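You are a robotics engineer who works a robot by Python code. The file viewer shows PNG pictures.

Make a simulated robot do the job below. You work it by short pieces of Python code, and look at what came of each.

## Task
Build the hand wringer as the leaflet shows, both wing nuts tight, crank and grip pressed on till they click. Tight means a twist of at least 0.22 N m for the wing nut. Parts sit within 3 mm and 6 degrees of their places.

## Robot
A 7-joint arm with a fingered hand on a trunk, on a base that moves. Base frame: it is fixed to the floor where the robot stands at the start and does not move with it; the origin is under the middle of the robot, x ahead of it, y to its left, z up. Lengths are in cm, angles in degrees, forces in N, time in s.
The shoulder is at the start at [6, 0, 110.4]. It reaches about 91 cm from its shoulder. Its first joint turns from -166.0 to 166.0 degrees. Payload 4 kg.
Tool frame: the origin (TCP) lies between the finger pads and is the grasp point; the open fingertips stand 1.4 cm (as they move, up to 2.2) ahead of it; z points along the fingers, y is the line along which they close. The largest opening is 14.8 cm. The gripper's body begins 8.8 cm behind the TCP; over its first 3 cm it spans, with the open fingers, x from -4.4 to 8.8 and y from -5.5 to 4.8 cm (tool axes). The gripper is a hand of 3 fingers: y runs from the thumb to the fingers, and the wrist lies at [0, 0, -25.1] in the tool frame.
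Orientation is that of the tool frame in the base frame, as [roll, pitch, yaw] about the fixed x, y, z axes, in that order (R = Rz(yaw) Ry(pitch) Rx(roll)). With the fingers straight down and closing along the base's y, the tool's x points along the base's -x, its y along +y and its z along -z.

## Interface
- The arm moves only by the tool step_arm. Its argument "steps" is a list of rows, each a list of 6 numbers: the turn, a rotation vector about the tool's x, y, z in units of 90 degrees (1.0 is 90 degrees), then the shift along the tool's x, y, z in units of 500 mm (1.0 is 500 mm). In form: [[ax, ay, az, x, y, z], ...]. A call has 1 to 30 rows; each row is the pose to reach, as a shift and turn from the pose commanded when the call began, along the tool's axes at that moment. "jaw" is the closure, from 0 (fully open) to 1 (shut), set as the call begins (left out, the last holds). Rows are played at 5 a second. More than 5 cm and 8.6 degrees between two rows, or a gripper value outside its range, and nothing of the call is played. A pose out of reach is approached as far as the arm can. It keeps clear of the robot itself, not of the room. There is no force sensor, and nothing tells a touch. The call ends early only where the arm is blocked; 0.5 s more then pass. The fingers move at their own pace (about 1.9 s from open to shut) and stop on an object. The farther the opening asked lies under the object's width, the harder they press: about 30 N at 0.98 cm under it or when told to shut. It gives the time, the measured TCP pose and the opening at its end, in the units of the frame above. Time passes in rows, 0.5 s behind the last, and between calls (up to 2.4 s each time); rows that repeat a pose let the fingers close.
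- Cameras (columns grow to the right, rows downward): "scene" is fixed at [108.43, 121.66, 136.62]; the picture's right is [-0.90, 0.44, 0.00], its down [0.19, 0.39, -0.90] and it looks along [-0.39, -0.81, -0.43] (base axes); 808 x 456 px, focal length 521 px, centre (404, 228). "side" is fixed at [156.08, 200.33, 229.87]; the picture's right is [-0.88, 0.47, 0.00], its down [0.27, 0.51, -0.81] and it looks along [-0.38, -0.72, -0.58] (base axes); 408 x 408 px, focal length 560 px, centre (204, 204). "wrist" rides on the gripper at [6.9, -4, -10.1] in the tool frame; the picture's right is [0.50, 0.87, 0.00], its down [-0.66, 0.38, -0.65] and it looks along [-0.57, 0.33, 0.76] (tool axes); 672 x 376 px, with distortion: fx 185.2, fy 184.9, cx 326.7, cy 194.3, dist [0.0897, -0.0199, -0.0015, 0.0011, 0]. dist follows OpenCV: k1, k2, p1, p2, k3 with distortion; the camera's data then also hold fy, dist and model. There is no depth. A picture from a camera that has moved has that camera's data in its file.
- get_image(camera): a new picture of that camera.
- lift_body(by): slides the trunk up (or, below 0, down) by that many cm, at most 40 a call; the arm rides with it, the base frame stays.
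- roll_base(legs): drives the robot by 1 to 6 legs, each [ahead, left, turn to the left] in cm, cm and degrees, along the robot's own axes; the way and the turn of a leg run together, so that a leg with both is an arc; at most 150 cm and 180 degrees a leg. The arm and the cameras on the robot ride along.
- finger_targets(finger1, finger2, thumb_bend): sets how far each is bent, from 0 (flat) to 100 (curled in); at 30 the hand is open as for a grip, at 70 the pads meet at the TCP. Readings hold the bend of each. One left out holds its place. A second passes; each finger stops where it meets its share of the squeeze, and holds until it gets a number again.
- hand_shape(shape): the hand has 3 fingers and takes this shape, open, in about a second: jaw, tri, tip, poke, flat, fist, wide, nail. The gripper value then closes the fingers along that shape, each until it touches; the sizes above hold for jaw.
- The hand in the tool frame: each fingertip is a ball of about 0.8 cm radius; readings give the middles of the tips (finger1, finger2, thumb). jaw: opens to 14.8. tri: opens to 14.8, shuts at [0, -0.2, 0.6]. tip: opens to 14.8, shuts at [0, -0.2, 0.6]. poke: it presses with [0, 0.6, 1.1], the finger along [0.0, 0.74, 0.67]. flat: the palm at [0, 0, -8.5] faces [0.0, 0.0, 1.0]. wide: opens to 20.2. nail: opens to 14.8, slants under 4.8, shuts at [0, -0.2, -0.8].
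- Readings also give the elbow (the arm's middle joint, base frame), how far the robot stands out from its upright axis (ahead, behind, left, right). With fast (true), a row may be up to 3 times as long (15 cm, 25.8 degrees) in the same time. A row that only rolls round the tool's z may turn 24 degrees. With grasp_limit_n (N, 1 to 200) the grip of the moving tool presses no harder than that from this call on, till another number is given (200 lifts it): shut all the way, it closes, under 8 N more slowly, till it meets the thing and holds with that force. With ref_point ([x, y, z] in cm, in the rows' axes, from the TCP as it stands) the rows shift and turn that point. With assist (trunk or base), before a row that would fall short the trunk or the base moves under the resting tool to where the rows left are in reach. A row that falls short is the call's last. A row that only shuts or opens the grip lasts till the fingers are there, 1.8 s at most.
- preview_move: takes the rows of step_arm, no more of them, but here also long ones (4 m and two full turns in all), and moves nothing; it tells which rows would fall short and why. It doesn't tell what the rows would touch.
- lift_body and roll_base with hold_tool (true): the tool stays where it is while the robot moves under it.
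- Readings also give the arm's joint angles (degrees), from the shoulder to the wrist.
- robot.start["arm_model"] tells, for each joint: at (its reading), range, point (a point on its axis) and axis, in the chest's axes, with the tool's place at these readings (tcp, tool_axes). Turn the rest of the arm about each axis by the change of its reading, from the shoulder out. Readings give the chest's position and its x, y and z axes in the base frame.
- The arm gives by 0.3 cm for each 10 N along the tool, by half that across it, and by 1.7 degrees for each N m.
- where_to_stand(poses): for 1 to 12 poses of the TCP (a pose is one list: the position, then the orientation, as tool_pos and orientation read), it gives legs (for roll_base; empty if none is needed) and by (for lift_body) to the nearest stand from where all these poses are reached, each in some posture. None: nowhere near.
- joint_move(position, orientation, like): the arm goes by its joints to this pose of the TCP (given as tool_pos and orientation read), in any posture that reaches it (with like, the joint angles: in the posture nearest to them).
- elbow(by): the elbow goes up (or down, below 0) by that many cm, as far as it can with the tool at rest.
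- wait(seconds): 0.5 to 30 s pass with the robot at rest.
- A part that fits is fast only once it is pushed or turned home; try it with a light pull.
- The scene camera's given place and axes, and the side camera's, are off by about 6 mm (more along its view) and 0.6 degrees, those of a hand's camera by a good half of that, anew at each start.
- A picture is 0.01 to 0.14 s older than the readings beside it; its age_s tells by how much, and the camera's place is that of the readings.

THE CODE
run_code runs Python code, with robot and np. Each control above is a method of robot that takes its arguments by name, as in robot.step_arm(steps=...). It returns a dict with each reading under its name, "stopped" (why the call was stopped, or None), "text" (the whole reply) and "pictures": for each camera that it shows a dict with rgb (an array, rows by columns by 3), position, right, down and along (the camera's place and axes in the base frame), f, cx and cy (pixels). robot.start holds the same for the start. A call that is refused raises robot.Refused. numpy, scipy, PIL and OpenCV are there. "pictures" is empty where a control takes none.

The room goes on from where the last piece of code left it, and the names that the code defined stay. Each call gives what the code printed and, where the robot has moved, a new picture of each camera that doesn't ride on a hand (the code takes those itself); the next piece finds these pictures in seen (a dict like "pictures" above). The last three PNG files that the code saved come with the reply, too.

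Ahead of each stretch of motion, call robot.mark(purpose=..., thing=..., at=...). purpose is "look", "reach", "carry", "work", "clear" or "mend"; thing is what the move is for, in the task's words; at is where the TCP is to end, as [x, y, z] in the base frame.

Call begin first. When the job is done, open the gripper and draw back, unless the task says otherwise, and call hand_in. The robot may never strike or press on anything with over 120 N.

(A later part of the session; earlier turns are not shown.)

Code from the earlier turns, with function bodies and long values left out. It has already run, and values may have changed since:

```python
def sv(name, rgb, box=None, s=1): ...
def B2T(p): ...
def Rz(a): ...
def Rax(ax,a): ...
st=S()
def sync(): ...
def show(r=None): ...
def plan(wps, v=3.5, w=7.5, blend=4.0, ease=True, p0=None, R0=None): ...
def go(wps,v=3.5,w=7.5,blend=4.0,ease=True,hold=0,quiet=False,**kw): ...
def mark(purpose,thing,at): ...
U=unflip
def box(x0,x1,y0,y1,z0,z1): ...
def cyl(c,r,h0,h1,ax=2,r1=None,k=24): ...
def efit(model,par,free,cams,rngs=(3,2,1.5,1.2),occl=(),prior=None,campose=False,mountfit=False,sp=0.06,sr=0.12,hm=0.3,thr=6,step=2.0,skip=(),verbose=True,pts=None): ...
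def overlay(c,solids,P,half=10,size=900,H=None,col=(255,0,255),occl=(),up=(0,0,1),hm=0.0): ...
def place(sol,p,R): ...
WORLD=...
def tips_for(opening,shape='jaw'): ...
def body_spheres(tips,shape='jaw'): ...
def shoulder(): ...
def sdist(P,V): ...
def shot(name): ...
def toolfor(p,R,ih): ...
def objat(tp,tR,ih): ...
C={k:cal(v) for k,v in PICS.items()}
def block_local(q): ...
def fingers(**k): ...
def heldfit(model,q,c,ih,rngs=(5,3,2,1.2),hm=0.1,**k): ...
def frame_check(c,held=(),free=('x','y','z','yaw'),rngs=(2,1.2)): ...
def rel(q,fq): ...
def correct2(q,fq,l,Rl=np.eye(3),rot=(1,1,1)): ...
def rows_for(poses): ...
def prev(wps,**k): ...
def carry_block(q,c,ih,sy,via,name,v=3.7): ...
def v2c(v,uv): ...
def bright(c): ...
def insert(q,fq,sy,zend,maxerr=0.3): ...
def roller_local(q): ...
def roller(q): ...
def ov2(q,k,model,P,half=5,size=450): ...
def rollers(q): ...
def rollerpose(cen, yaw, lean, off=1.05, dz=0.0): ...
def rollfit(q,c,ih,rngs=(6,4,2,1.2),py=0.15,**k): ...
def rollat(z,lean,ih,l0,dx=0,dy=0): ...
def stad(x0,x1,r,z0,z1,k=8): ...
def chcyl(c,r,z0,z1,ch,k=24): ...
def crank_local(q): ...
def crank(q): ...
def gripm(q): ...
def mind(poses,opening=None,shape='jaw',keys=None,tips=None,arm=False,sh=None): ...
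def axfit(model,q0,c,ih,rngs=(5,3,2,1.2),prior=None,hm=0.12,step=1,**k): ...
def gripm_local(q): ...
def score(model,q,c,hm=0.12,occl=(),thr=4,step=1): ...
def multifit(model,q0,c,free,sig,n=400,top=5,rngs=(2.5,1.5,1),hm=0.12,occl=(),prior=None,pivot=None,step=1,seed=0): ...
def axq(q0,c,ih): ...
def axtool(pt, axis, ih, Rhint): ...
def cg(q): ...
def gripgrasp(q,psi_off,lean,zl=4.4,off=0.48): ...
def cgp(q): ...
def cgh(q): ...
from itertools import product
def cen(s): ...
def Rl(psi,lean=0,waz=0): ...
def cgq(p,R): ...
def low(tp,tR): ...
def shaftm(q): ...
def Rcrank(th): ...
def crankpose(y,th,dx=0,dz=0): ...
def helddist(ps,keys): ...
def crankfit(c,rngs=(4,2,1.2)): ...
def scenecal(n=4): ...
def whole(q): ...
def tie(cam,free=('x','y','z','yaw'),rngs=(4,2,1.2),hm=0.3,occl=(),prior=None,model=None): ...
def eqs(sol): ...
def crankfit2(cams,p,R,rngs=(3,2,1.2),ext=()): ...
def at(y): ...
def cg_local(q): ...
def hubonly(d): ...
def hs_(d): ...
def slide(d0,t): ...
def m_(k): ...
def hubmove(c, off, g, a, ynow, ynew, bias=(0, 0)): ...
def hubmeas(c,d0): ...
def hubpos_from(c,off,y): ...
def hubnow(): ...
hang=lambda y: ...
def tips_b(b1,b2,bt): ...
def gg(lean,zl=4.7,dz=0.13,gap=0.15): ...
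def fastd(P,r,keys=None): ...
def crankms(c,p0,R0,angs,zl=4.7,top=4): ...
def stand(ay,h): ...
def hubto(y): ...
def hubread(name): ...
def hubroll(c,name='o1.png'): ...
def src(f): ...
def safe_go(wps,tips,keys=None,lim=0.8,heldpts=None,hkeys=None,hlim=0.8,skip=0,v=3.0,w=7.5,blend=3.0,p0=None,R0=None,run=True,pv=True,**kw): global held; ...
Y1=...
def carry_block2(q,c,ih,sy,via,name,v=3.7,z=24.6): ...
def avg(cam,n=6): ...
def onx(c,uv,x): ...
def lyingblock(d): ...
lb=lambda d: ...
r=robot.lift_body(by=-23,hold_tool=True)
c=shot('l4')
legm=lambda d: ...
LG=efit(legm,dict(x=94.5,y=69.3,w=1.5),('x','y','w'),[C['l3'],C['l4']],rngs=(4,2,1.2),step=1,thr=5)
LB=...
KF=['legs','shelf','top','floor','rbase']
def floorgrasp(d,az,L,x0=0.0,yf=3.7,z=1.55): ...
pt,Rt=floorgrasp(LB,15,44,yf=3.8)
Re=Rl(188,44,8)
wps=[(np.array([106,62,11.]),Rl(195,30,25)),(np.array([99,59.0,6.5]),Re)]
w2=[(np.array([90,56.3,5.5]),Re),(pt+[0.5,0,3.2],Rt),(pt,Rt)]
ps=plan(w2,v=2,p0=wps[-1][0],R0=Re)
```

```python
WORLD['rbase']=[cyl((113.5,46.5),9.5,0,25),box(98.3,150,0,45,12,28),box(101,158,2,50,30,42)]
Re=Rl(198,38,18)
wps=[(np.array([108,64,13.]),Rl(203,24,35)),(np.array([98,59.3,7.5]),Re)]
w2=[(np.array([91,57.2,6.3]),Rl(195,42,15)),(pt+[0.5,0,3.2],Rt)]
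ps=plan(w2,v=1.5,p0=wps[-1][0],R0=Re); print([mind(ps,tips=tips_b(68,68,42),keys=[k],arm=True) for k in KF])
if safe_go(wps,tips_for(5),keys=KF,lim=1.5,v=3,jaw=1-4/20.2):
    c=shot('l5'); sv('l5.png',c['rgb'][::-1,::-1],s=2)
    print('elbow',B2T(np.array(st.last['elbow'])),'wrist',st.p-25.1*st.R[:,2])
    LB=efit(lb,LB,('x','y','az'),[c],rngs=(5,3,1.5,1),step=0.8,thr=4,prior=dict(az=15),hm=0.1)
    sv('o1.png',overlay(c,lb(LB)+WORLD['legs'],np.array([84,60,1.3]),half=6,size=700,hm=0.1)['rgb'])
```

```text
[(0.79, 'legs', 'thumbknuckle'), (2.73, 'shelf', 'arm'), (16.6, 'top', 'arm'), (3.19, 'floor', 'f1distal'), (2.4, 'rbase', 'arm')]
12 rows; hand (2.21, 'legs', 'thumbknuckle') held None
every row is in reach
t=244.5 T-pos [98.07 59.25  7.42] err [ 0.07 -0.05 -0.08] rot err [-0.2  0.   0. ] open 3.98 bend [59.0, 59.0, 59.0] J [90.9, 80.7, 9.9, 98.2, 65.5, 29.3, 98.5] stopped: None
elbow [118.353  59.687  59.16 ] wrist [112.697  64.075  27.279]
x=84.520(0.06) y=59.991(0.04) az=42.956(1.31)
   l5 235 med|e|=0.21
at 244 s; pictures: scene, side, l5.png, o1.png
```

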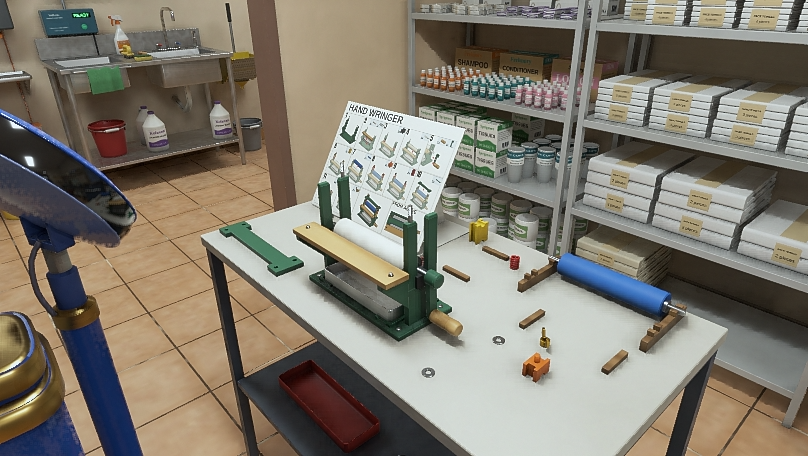

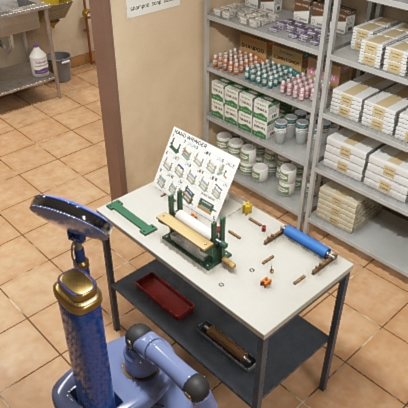

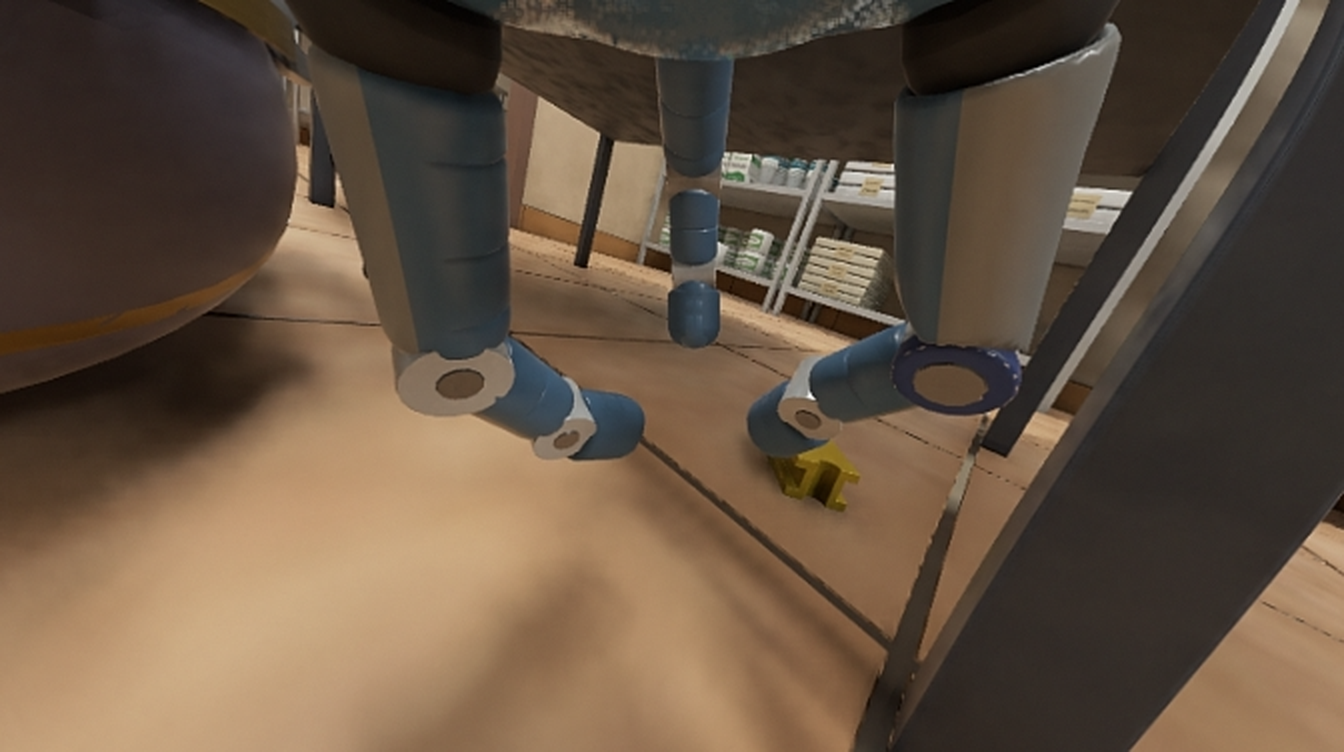

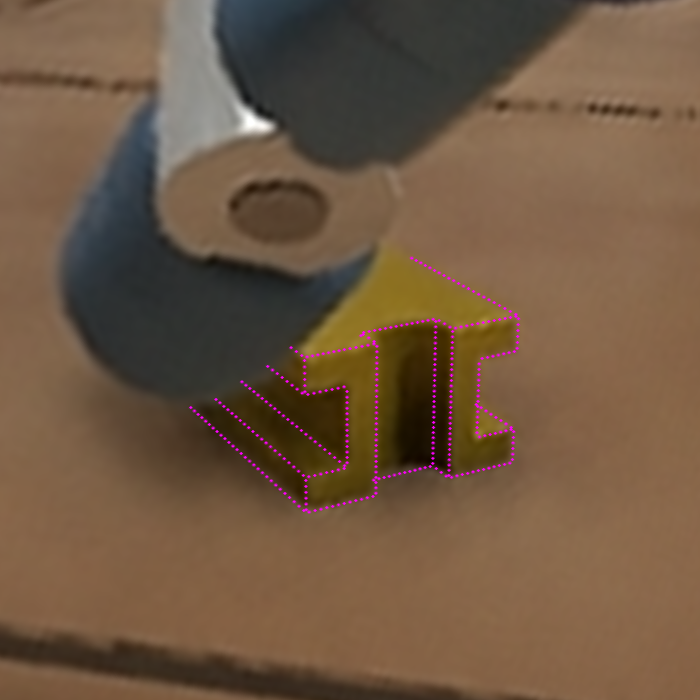

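```python
print('shelf back edge',[onx(c,U(*uv),44.5).round(1) for uv in ((800,157),(1130,177))])
LG2=efit(legm,LG,('x','y'),[c],rngs=(6,3,1.5),step=2,thr=5)
def thumbpose(d,t,gap,az,L,z=1.5,r=8.2):
    u=Rz(d['az'])[:,0]; n=Rz(d['az'])[:,1]; R=Rl(az+180,L,az)
    th=np.array([d['x'],d['y'],z])+u*t+n*(1.89+0.8+gap)
    return th-R@np.array([0,-r,0.6]),R
p1,R1=thumbpose(LB,1.1,0.45,14,44,z=1.55)
WORLD['lb']=lb(LB); print(p1)
for q_ in ((p1,R1),(p1+[0,0,3.3],R1)): print([mind([q_],tips=tips_b(69,69,30.5),keys=[k],arm=True)[::2] for k in KF+['lb']])
w2=[(np.array([91.5,57.3,6.3]),Rl(196,42,16)),(p1+[0,0,3.3],R1)]
if safe_go(w2,tips_for(4),keys=KF+['lb'],lim=1.0,v=2.2):
    fingers(finger1=69,finger2=69,thumb_bend=30)
    c=shot('l6'); sv('l6.png',c['rgb'][::-1,::-1],s=2)
    E=B2T(np.array(st.last['elbow'])); W=st.p-25.1*st.R[:,2]; print('elbow',E,'wrist',W,'forearm to shelf',min(sdist(np.array([W+(E-W)*s for s in np.linspace(0,1,30)]),WORLD['shelf'][0]))-4.6)
    LB=efit(lb,LB,('x','y','az'),[c],rngs=(5,3,1.5,1),step=0.8,thr=4,prior=dict(az=15),hm=0.1)
    sv('o1.png',overlay(c,lb(LB)+WORLD['legs'],np.array([84,60,1.3]),half=6,size=700,hm=0.1)['rgb'])
```

```text
shelf back edge [array([44.5, 26.8, 33. ]), array([44.5, 66.5, 32.7])]
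x=95.195(0.01) y=69.134(0.00)
   l5 424 med|e|=0.12 
[85.574 55.183  1.982]
[(3.75, 'camera'), (2.49, 'arm'), (19.17, 'arm'), (0.11, 'f1distal'), (2.19, 'arm'), (-0.35, 'thumbdistal')]
[(3.75, 'camera'), (2.36, 'arm'), (16.27, 'arm'), (3.41, 'f1distal'), (2.6, 'arm'), (1.44, 'thumbdistal')]
8 rows; hand (1.44, 'lb', 'thumbdistal') held None
every row is in reach
t=246.6 T-pos [85.72 55.13  5.22] err [ 0.14 -0.05 -0.06] rot err [-0.   0.   0.2] open 3.98 bend [59.0, 59.0, 59.0] J [88.7, 91.8, 24.6, 94.4, 79.2, 18.6, 88.3] stopped: None
t=247.9 T-pos [85.71 55.17  5.2 ] err [ 0.13 -0.02 -0.08] rot err [0.1 0.  0.1] open 5.45 bend [63.0, 63.0, 47.0] J [88.6, 91.8, 24.6, 94.3, 79.1, 18.7, 88.3] stopped: None
[[1.77, 0.95, 0.77], [-1.67, 0.86, 0.81], [-0.01, -5.85, 0.76]]
elbow [115.845  59.471  52.93 ] wrist [102.492  59.401  23.337] forearm to shelf 4.470452505436084
x=84.405(0.01) y=59.870(0.01) az=42.613(0.17)
   l6 693 med|e|=0.31
at 248 s; pictures: scene, side, l6.png, o1.png
```

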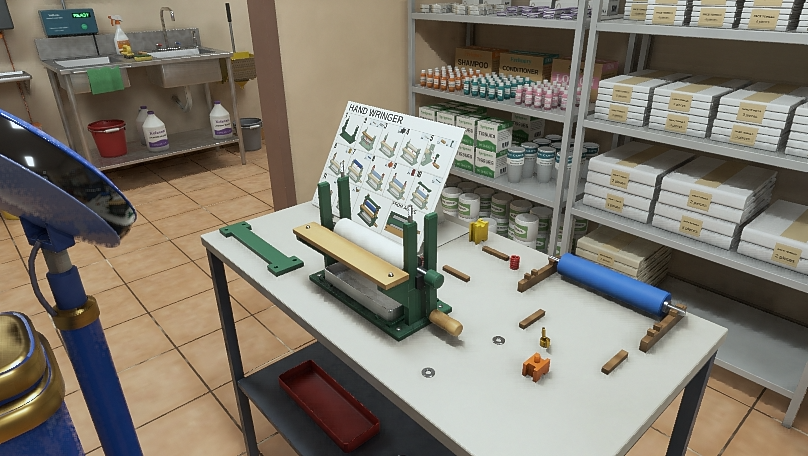

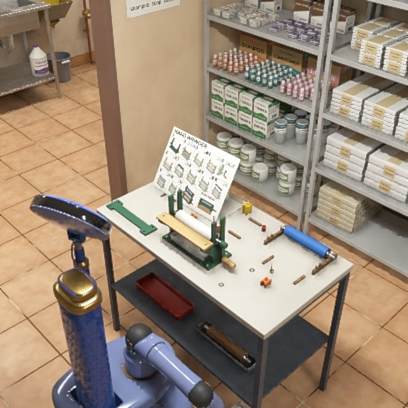

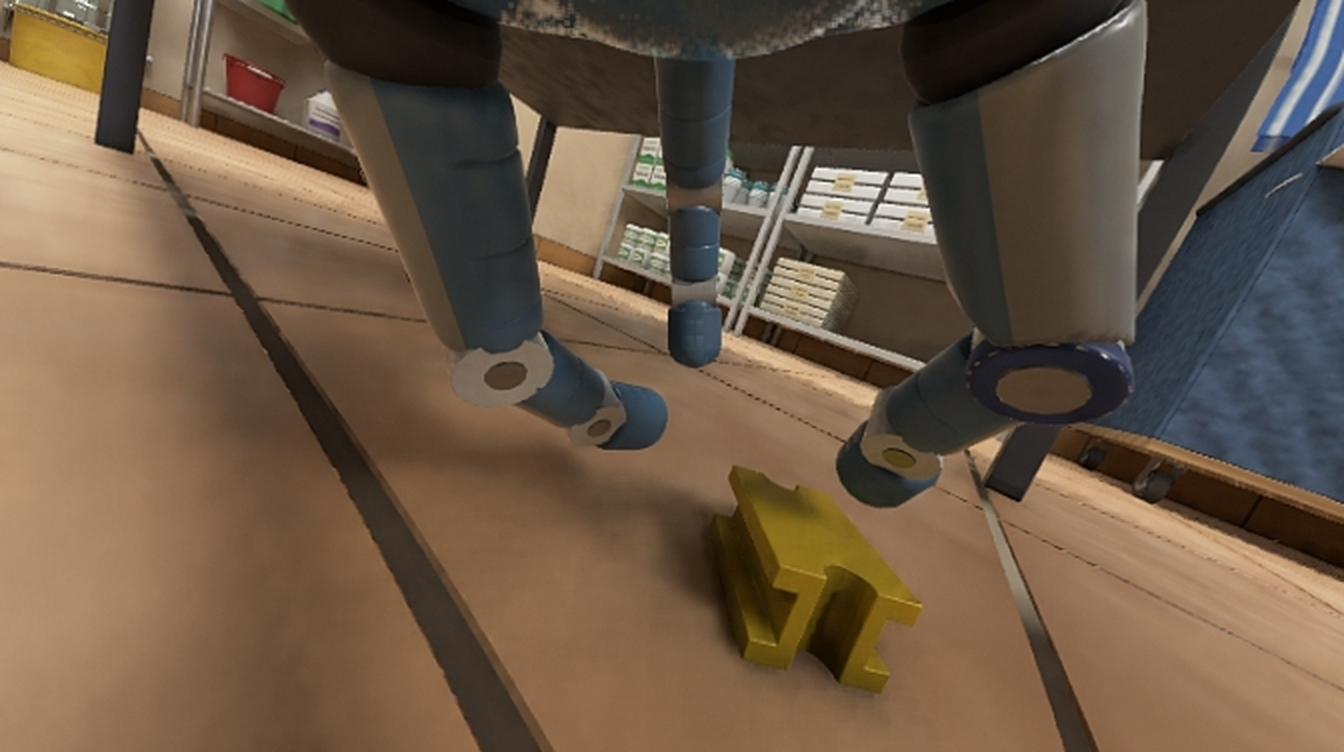

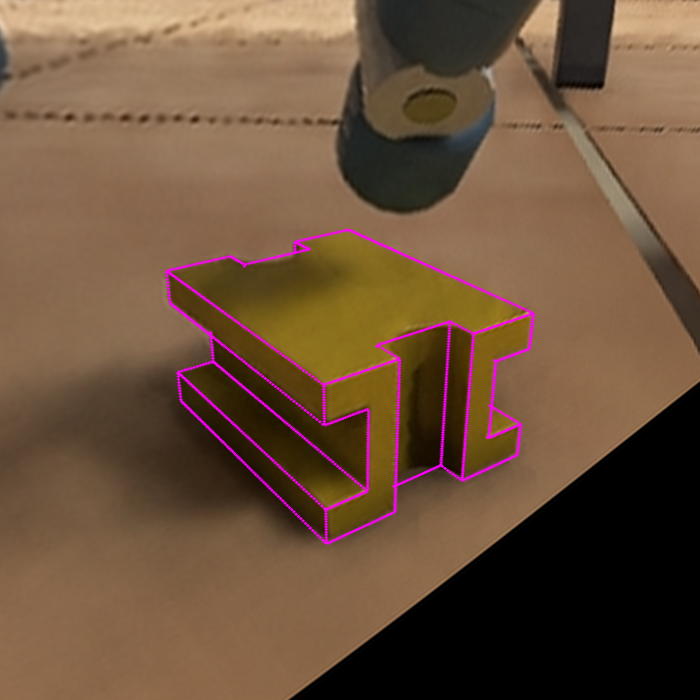

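```python
c=shot('l6b'); print(c['tips'])
sv('l6.png',c['rgb'][::-1,::-1],s=2)
WORLD['lb']=lb(LB)
WORLD['legs']=[box(93.4,96.6,67.75,70.6,0,77)]; WORLD['shelf']=[box(44,96.5,-30,70.2,31.5,34)]
tb=np.array(c['tips']); rt=-tb[2,1]
for t,gap in ((1.1,0.45),(1.1,0.9),(0.6,0.9),(1.1,1.3),(0.6,0.5)):
    p1,R1=thumbpose(LB,t,gap,14,44,z=1.55,r=rt)
    Q_,r_,nm_=body_spheres(tb); P_=Q_@R1.T+p1; dd=np.min([sdist(P_,V) for V in WORLD['lb']],0)-r_
    print(t,gap,p1.round(2),{n:round(float(dd[[i for i,m in enumerate(nm_) if m==n]].min()),2) for n in('thumbdistal','thumbmid','f1distal','f2distal')})
```

```text
[[ 1.77  0.95  0.77]
 [-1.67  0.86  0.81]
 [-0.01 -5.85  0.76]]
1.1 0.45 [84.91 57.35  1.98] {'thumbdistal': 0.4, 'thumbmid': 0.3, 'f1distal': 0.64, 'f2distal': 0.04}
1.1 0.9 [84.6  57.68  1.98] {'thumbdistal': 0.85, 'thumbmid': 0.75, 'f1distal': 0.19, 'f2distal': 0.04}
0.6 0.9 [84.24 57.34  1.98] {'thumbdistal': 0.85, 'thumbmid': 0.65, 'f1distal': 0.19, 'f2distal': 0.54}
1.1 1.3 [84.33 57.98  1.98] {'thumbdistal': 1.25, 'thumbmid': 1.15, 'f1distal': -0.21, 'f2distal': 0.04}
0.6 0.5 [84.51 57.05  1.98] {'thumbdistal': 0.45, 'thumbmid': 0.35, 'f1distal': 0.59, 'f2distal': 0.54}
at 248 s; pictures: l6.png
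```

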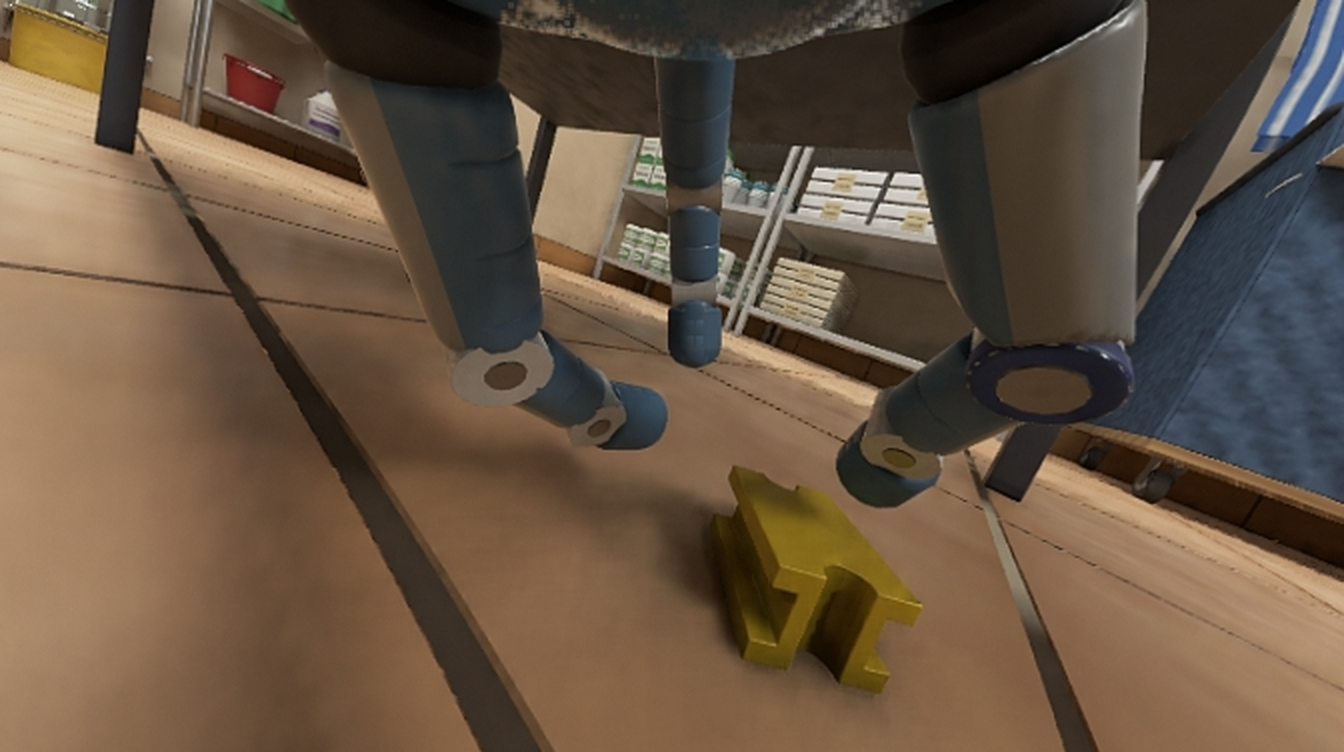

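```python
p1,R1=thumbpose(LB,1.0,0.6,14,44,z=1.55,r=6.3)
go([(p1+np.array([0,0,2.9]),R1)],v=1.5,grasp_limit_n=20)
fingers(finger1=69,finger2=69,thumb_bend=44)
tb=np.array(st.last['fingertips']); rt=-tb[2,1]
p1,R1=thumbpose(LB,1.0,0.6,14,44,z=1.55,r=rt)
print([mind([(p1,R1)],tips=tb,keys=[k],arm=True)[::2] for k in KF+['lb']])
```

```text
t=248.8 T-pos [84.67 56.85  4.89] err [-0.17 -0.11  0.01] rot err [-0.   0.   0.2] open 6.53 bend [69.0, 69.0, 34.0] J [84.7, 91.3, 21.9, 90.0, 75.9, 22.3, 95.6] stopped: None
t=249.9 T-pos [84.68 56.83  4.89] err [-0.17 -0.13  0.01] rot err [0.1 0.  0.1] open 4.8 bend [69.0, 69.0, 44.0] J [84.8, 91.4, 22.0, 90.1, 76.0, 22.1, 95.4] stopped: None
[[0.86, 0.53, 0.67], [-0.85, 0.46, 0.63], [-0.01, -5.63, 0.6]]
[(1.07, 'camera'), (1.5, 'arm'), (19.56, 'arm'), (0.05, 'f1distal'), (3.11, 'arm'), (-0.79, 'f2distal')]
at 250 s; pictures: scene, side
```

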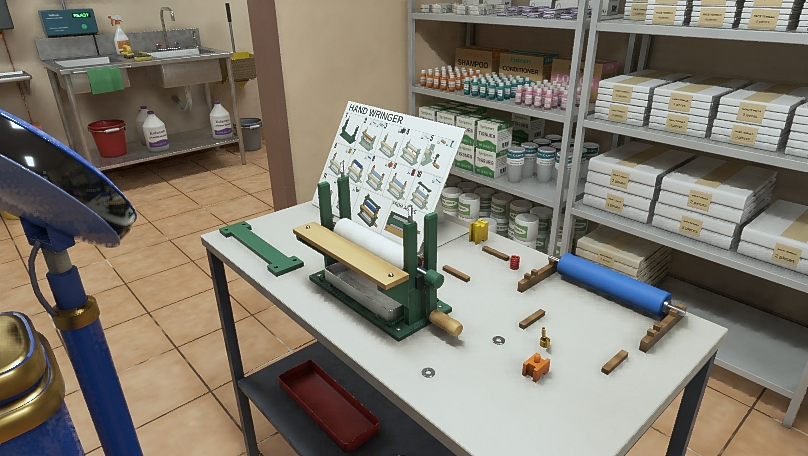

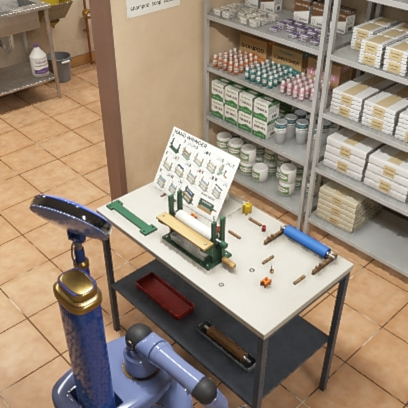

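```python
fingers(thumb_bend=35)
tb=np.array(st.last['fingertips']); rt=-tb[2,1]
p1,R1=thumbpose(LB,0.9,0.65,14,44,z=1.6,r=rt)
res=[mind([(p1,R1)],tips=tb,keys=[k],arm=True)[::2] for k in KF+['lb']]; print(res)
n=Rz(LB['az'])[:,1]
th=p1+R1@np.array([0,-rt,0.6])-n*3.0
R2=Rl(201,44,21); p2=th-R2@np.array([0,-rt,0.6])
res2=[mind([(p2,R2)],tips=tb,keys=[k],arm=True)[::2] for k in KF]; print(res2)
if res[-1][0]>0.1 and res[0][0]>0.8 and res2[0][0]>0.8 and res2[4][0]>1:
    go([(p1,R1)],v=1.2)
    go([(p2,R2)],v=0.7)
    c=shot('l7'); sv('l7.png',c['rgb'][::-1,::-1],s=2)
    E=B2T(np.array(st.last['elbow'])); W=st.p-25.1*st.R[:,2]; print('forearm to shelf',min(sdist(np.array([W+(E-W)*s for s in np.linspace(0,1,30)]),WORLD['shelf'][0]))-4.6)
```

```text
t=250.7 T-pos [84.67 56.84  4.89] err [-0.17 -0.12  0.01] rot err [0.1 0.  0.1] open 6.47 bend [69.0, 69.0, 37.0] J [84.8, 91.4, 22.0, 90.1, 76.0, 22.1, 95.4] stopped: None
[[0.86, 0.53, 0.67], [-0.85, 0.46, 0.63], [-0.01, -7.39, 0.58]]
[(2.81, 'camera'), (1.56, 'arm'), (19.16, 'arm'), (0.1, 'f1distal'), (2.67, 'arm'), (-0.12, 'thumbmid')]
[(3.64, 'camera'), (3.6, 'arm'), (19.62, 'arm'), (0.1, 'f1distal'), (1.83, 'arm')]
at 251 s; pictures: scene, side
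```

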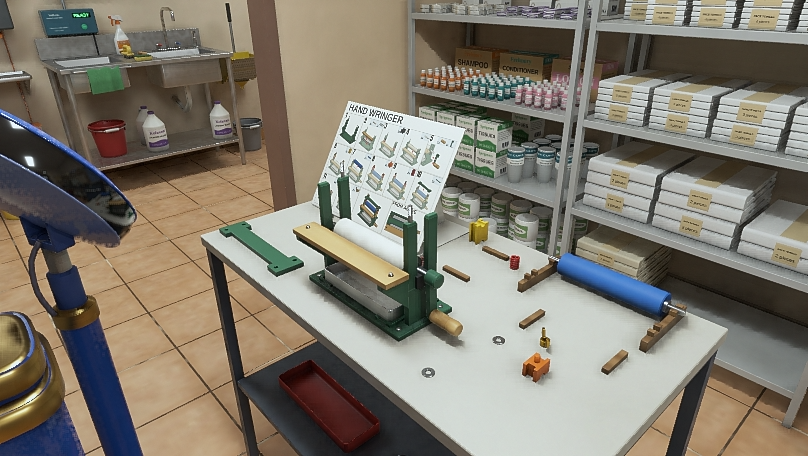

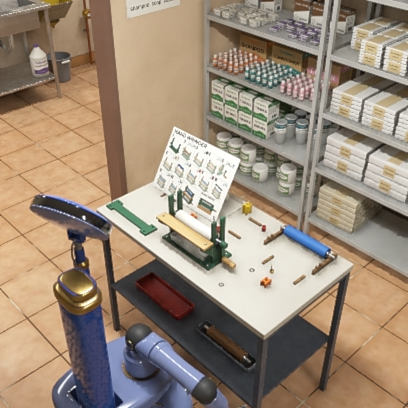

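```python
rt=7.6; tb=np.array([[0.86,0.53,0.67],[-0.85,0.46,0.63],[0,-rt,0.58]])
p1,R1=thumbpose(LB,0.7,1.0,17,44,z=1.6,r=rt)
res=[mind([(p1,R1)],tips=tb,keys=[k],arm=True)[::2] for k in KF+['lb']]; print(res)
th=p1+R1@np.array([0,-rt,0.6])-n*2.0
R2=Rl(202,44,22); p2=th-R2@np.array([0,-rt,0.6])
res2=[mind([(p2,R2)],tips=tb,keys=[k],arm=True)[::2] for k in KF]; print(res2)
if res[-1][0]>0.15 and res[0][0]>0.8 and res2[0][0]>0.8 and res2[4][0]>1:
    go([(p1,R1),(p2,R2)],v=0.9,blend=0.3)
    c=shot('l7'); sv('l7.png',c['rgb'][::-1,::-1],s=2)
    E=B2T(np.array(st.last['elbow'])); W=st.p-25.1*st.R[:,2]; print('forearm to shelf',min(sdist(np.array([W+(E-W)*s for s in np.linspace(0,1,30)]),WORLD['shelf'][0]))-4.6)
    best=[]
    for daz,dp in product((0,-10,-20,-30),(0.3,0.9,1.5)):
        d=efit(lb,dict(LB,x=LB['x']-n[0]*dp,y=LB['y']-n[1]*dp,az=LB['az']+daz),('x','y','az'),[c],rngs=(8,5,3,1.5),step=2,thr=4,prior=dict(az=15),hm=0.1,verbose=False); best.append((score(lb,d,c),d))
    best.sort(key=lambda a:-a[0]); print([(round(s,2),round(d['x'],1),round(d['y'],1),round(d['az'])) for s,d in best[:4]]); LB2=best[0][1]
    sv('o1.png',overlay(c,lb(LB2),np.array([85,59,1.3]),half=6,size=700,hm=0.1)['rgb'])
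```

```text
[(2.18, 'camera'), (1.5, 'arm'), (19.34, 'arm'), (0.1, 'f1distal'), (2.91, 'arm'), (0.13, 'thumbmid')]
[(2.52, 'camera'), (2.84, 'arm'), (19.63, 'arm'), (0.1, 'f1distal'), (2.89, 'arm')]
at 251 s; pictures: none, as the robot has not moved
```

```python
p1,R1=thumbpose(LB,0.7,1.15,17,44,z=1.6,r=rt)
res=[mind([(p1,R1)],tips=tb,keys=[k],arm=True)[::2] for k in KF+['lb']]; print(res)
if res[-1][0]>0.15 and res[0][0]>0.8:
    go([(p1,R1),(p2,R2)],v=0.9,blend=0.3)
    c=shot('l7'); sv('l7.png',c['rgb'][::-1,::-1],s=2)
    E=B2T(np.array(st.last['elbow'])); W=st.p-25.1*st.R[:,2]; print('forearm to shelf',min(sdist(np.array([W+(E-W)*s for s in np.linspace(0,1,30)]),WORLD['shelf'][0]))-4.6)
    best=[]
    for daz,dp in product((0,-10,-20,-30),(0.3,0.9,1.5)):
        d=efit(lb,dict(LB,x=LB['x']-n[0]*dp,y=LB['y']-n[1]*dp,az=LB['az']+daz),('x','y','az'),[c],rngs=(8,5,3,1.5),step=2,thr=4,prior=dict(az=15),hm=0.1,verbose=False); best.append((score(lb,d,c),d))
    best.sort(key=lambda a:-a[0]); print([(round(s,2),round(d['x'],1),round(d['y'],1),round(d['az'])) for s,d in best[:4]]); LB2=best[0][1]
    sv('o1.png',overlay(c,lb(LB2),np.array([85,59,1.3]),half=6,size=700,hm=0.1)['rgb'])
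```

```text
[(2.07, 'camera'), (1.43, 'arm'), (19.35, 'arm'), (0.1, 'f1distal'), (2.92, 'arm'), (0.28, 'thumbmid')]
t=252.6 T-pos [86.8  54.68  2.11] err [-0.21 -0.02  0.08] rot err [0.1 0.2 0.3] open 6.71 bend [69.0, 69.0, 36.0] J [81.4, 94.4, 15.9, 85.4, 68.7, 29.1, 98.0] stopped: None
forearm to shelf 5.09196424515935
[(0.23, np.float64(84.7), np.float64(58.8), 26), (0.23, np.float64(84.7), np.float64(58.8), 26), (0.23, np.float64(84.7), np.float64(58.8), 26), (0.23, np.float64(84.7), np.float64(58.8), 25)]
at 253 s; pictures: scene, side, l7.png, o1.png
```

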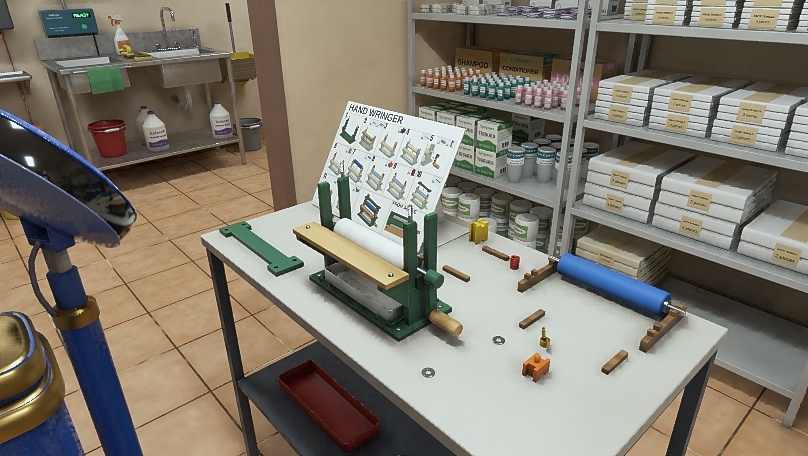

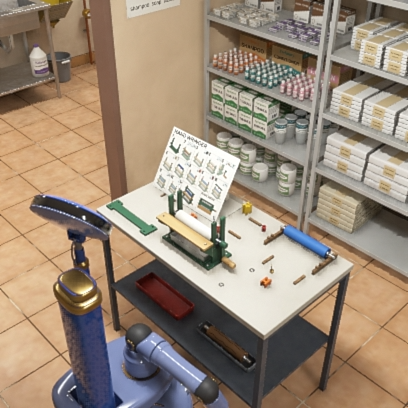

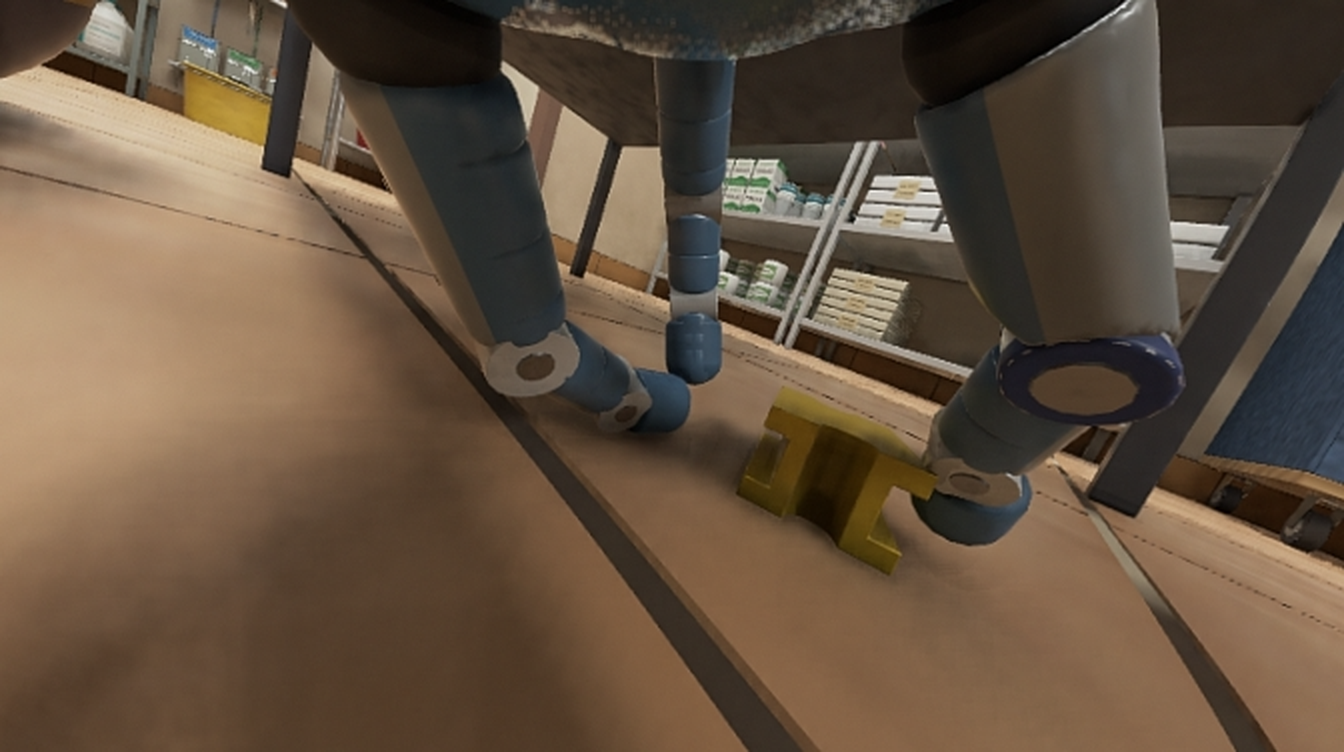

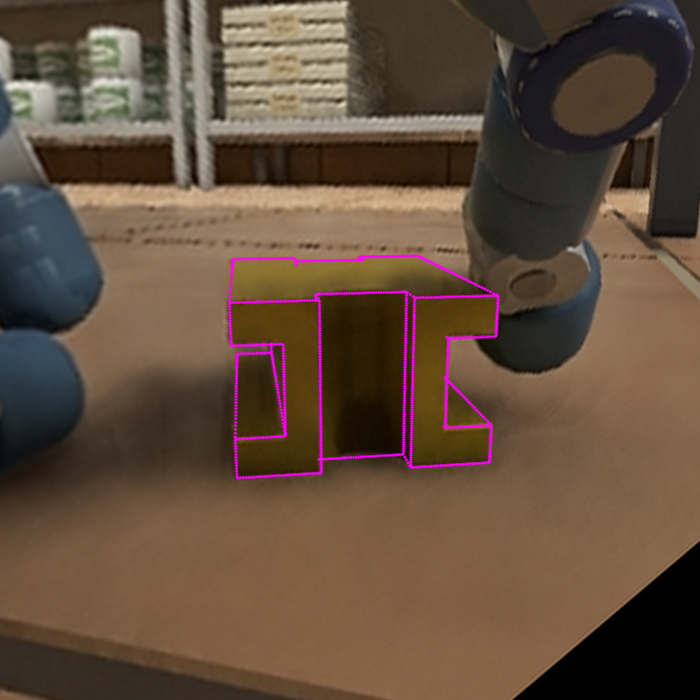

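```python
LB=efit(lb,LB2,('x','y','az'),[c],rngs=(2,1.2),step=1,thr=4,prior=dict(az=15),hm=0.1); WORLD['lb']=lb(LB)
pt,Rt=floorgrasp(LB,22,44,x0=0.25,yf=3.45,z=1.52)
res=[mind([(pt,Rt)],tips=tb,keys=[k],arm=True)[::2] for k in KF+['lb']]; print(pt,res)
if res[0][0]>0.7:
    go([(pt,Rt)],v=0.8)
    fingers(finger1=69.5,finger2=69.5,thumb_bend=62)
    c0=shot('l8')
    if st.last['bend'][2]<50 or True:
        r=robot.wait(seconds=0.6); st.last=r; print(r['fingertips'],r['bend'])
    c0=shot('l8'); sv('l8.png',c0['rgb'][::-1,::-1],s=2)
```

```text
x=84.739(0.02) y=58.798(0.02) az=25.812(0.47)
   l7 467 med|e|=0.29 
[86.429 56.396  1.952] [(0.77, 'camera'), (2.52, 'arm'), (20.02, 'arm'), (0.02, 'f1distal'), (3.67, 'arm'), (0.55, 'f2distal')]
t=253.7 T-pos [86.44 56.32  1.92] err [ 0.01 -0.08 -0.03] rot err [-0.   0.2  0.2] open 6.64 bend [69.0, 69.0, 37.0] J [79.1, 94.7, 14.0, 81.3, 67.0, 32.0, 102.7] stopped: None
t=255.0 T-pos [86.45 56.35  1.99] err [ 0.02 -0.05  0.04] rot err [-0.   0.3  0.2] open 2.72 bend [67.0, 66.0, 58.0] J [79.2, 94.6, 14.0, 81.4, 67.0, 32.1, 102.6] stopped: None
[[0.85, 0.99, 0.66], [-0.9, 1.21, 0.82], [-0.01, -3.15, 0.65]]
[[0.91, 1.12, 0.75], [-0.79, 1.33, 0.67], [0.0, -3.02, 0.6]] [67.0, 66.0, 58.0]
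at 256 s; pictures: scene, side, l8.png
```

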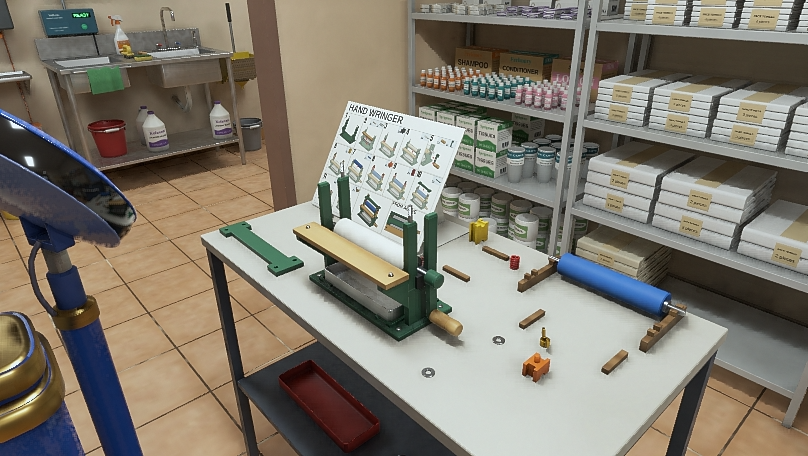

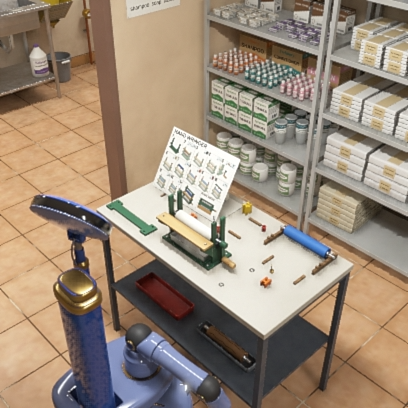

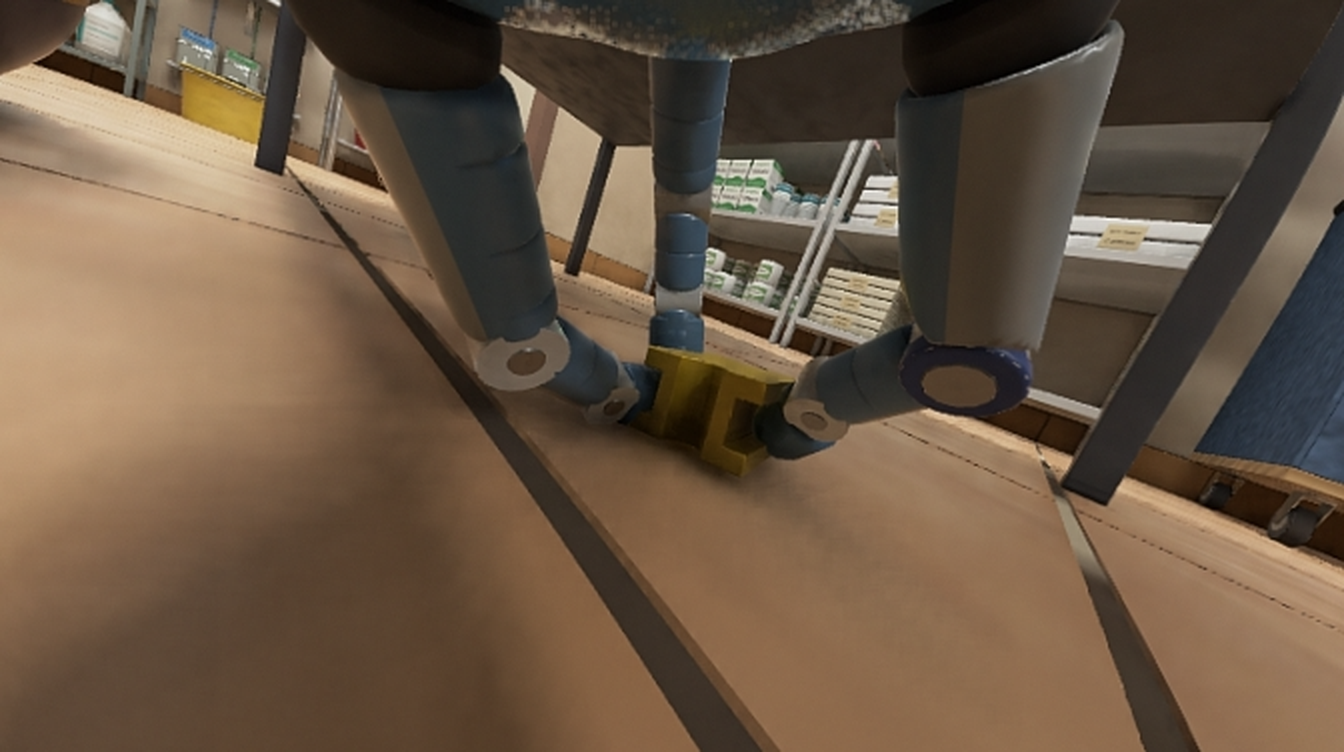

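```python
tb=np.array(st.last['fingertips'])
wps=[(st.p+np.array([0.5,-0.6,3.0]),Rl(199,44,19)),(np.array([92,57.3,6.3]),Rl(196,42,16)),(np.array([99,59.5,8.]),Rl(198,38,18)),(np.array([108,64,14.]),Rl(203,24,35))]
mark('mend','yellow block, back up to the table',[91,56,84])
if safe_go(wps,tb,keys=['legs','shelf','top','rbase'],lim=0.9,v=2.2):
    c=shot('l9'); sv('l9.png',c['rgb'][::-1,::-1],s=2); print(st.last['fingertips'])
    p,R=lyingblock(dict(LB,x=LB['x']+0.45,y=LB['y']-1.2,az=22)); tp,tR=C['l8']['tool']; ih=(tR.T@(p-tp),tR.T@R)
    def relfit(sol,c,ih,starts,pv=np.zeros(3),rngs=(8,5,3,1.5),hm=0.1,lim=1.5,prior=None,occl=()):
        p0,R0=objat(*c['tool'],ih); pw=p0+R0@pv
        def pr(d):
            R=R0@Rax((1,0,0),d['a'])@Rax((0,1,0),d['b'])@Rax((0,0,1),d['g']); return pw+R0@np.array([d['x'],d['y'],d['z']])-R@pv,R
        mod=lambda d: place(sol,*pr(d)); out=[]
        for s in starts:
            try:
                d=efit(mod,dict(zip('xyzabg',map(float,s))),tuple('xyzabg'),[c],rngs=rngs,hm=hm,step=1.5,thr=4,verbose=False,prior=prior or dict(a=8,b=8,g=8),occl=occl)
                if np.linalg.norm([d['x'],d['y'],d['z']])<lim: out.append((score(mod,d,c),d))
            except Exception as e: pass
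        out.sort(key=lambda a:-a[0])
        for s_,d in out[:3]: print(round(s_,2),{k:round(float(v),2) for k,v in d.items()})
        d=efit(mod,out[0][1],tuple('xyzabg'),[c],rngs=(1.5,1.0),hm=hm,step=1,thr=3,prior=prior or dict(a=8,b=8,g=8),occl=occl)
        return pr(d)
    pb,Rb=relfit(block_local(Y1),c,ih,[(dx,0,dz,a,b,0) for dx in(-0.3,0.3) for dz in(0,) for a in(-8,0,8) for b in(-6,0,6)],pv=np.array([0,0,2.41]))
    sv('o1.png',overlay(c,place(block_local(Y1),pb,Rb),pb+Rb[:,2]*2.4,half=5,size=700,hm=0.1)['rgb'])
    tp,tR=c['tool']; ih=(tR.T@(pb-tp),tR.T@Rb); print(ih)
```

```text
14 rows; hand (1.21, 'legs', 'camera') held None
every row is in reach
t=258.7 T-pos [108.08  64.11  13.94] err [ 0.08  0.11 -0.06] rot err [ 0.3  0.2 -0.3] open 2.64 bend [67.0, 66.0, 58.0] J [80.3, 67.8, -8.8, 98.6, 51.5, 38.5, 114.8] stopped: None
[[0.91, 1.12, 0.75], [-0.79, 1.33, 0.67], [0.0, -3.02, 0.6]]
0.59 {'x': -0.53, 'y': 0.14, 'z': 0.24, 'a': -2.04, 'b': -5.82, 'g': 6.95}
0.54 {'x': -0.56, 'y': 0.0, 'z': 0.2, 'a': -5.54, 'b': -5.26, 'g': 6.3}
0.32 {'x': -0.07, 'y': 0.08, 'z': 0.24, 'a': -5.3, 'b': -4.86, 'g': 5.97}
x=-0.518(0.03) y=0.148(0.01) z=0.240(0.03) a=-1.979(0.18) b=-6.016(0.61) g=7.018(0.21)
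   l9 444 med|e|=0.17 
(array([-1.579, -1.391,  2.42 ]), array([[-0.014, -0.727,  0.686],
       [-0.987,  0.121,  0.108],
       [-0.161, -0.676, -0.719]]))
at 259 s; pictures: scene, side, l9.png, o1.png
```

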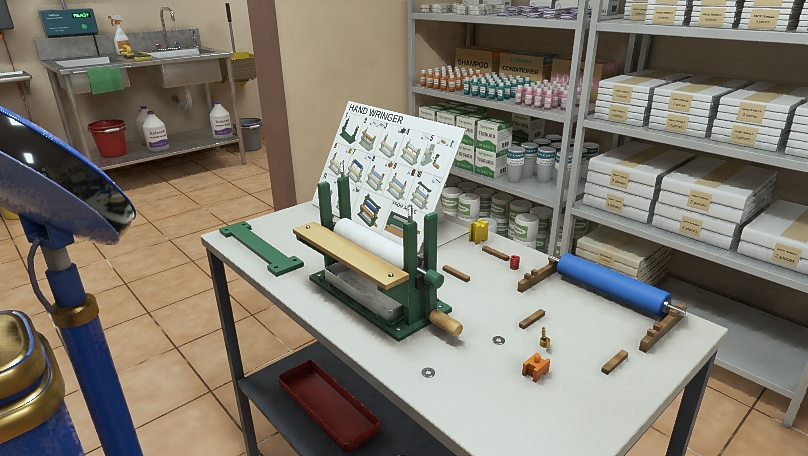

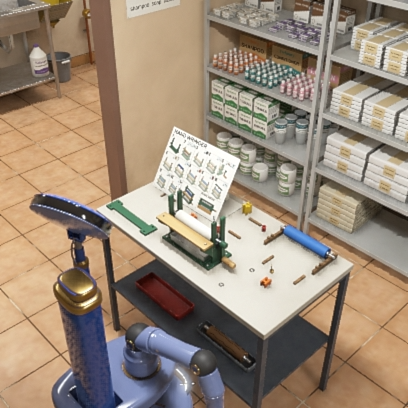

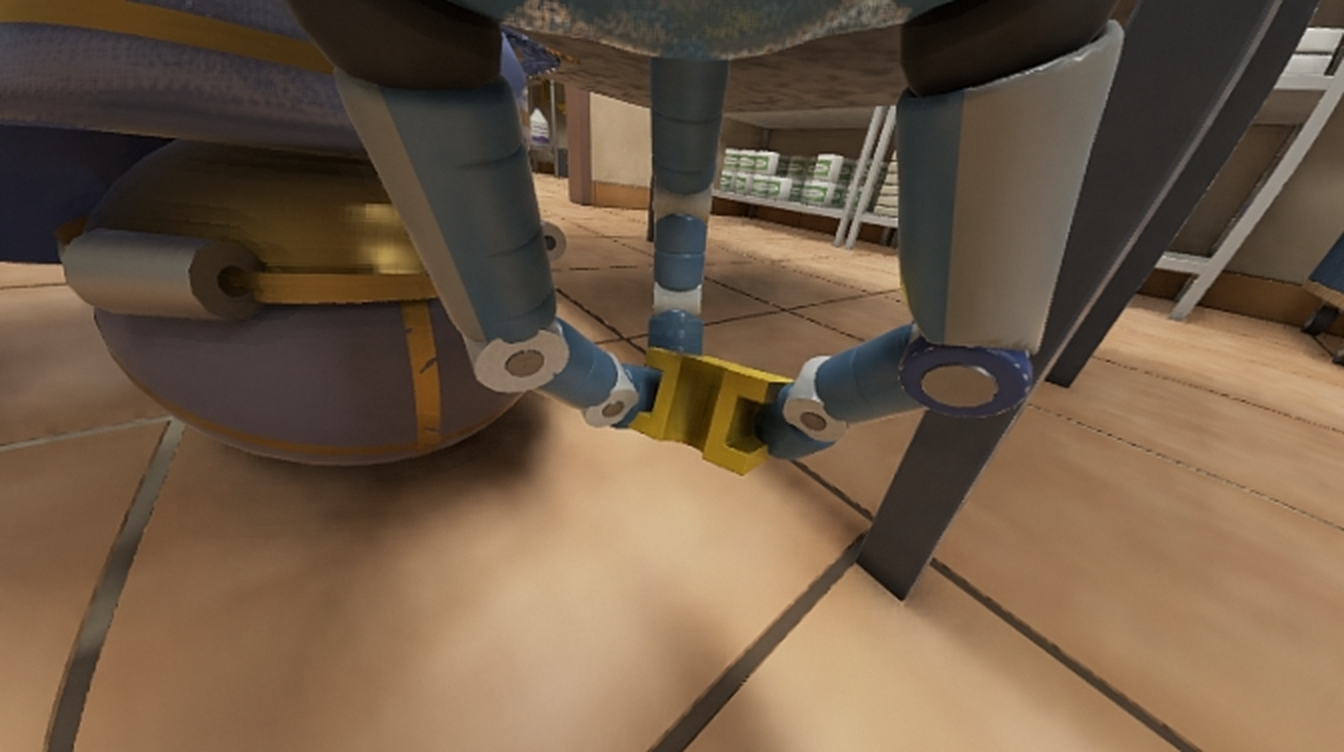

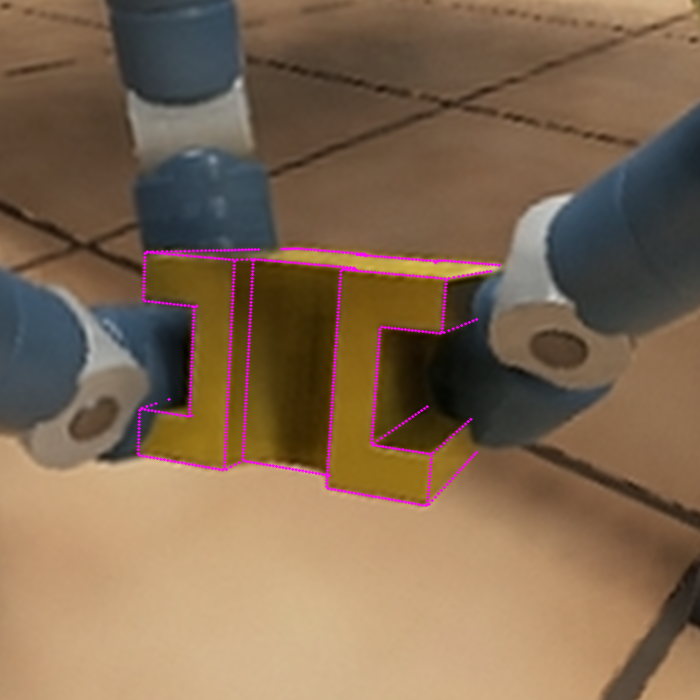

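```python
print(B2T(np.array(st.last['elbow'])))
r=robot.lift_body(by=27); st.last=r; sync(); show()
r=robot.lift_body(by=26); st.last=r; sync(); show()
print(r['trunk travel left (down, up)'],r['fingertips'],shoulder())
for k in ('floor','rbase','lb','legs','shelf','top'): WORLD.pop(k,None)
for yaw in (0,180):
    tp,tR=toolfor([88,60,81.2],Rz(yaw),ih); print(yaw,tp,tp-25.1*tR[:,2],tR[:,1])
```

```text
[113.086  58.266  66.93 ]
t=262.6 T-pos [107.98  64.12  40.83] err [0. 0. 0.] rot err [0. 0. 0.] open 2.64 bend [67.0, 66.0, 58.0] J [80.2, 67.5, -8.8, 98.8, 51.3, 38.6, 115.1] stopped: None
t=266.4 T-pos [107.96  64.1   66.83] err [0. 0. 0.] rot err [0. 0. 0.] open 2.64 bend [67.0, 66.0, 58.0] J [80.1, 67.3, -9.0, 98.9, 51.3, 38.8, 115.1] stopped: None
[-53.9, 5.1] [[0.89, 1.01, 0.71], [-0.79, 1.33, 0.67], [0.0, -3.02, 0.6]] [118.305  25.964 110.22 ]
0 [86.995 60.655 84.174] [ 91.041  77.62  102.226] [-0.987  0.121  0.108]
180 [89.005 59.345 84.174] [ 84.959  42.38  102.226] [ 0.987 -0.121  0.108]
at 266 s; pictures: scene, side
```

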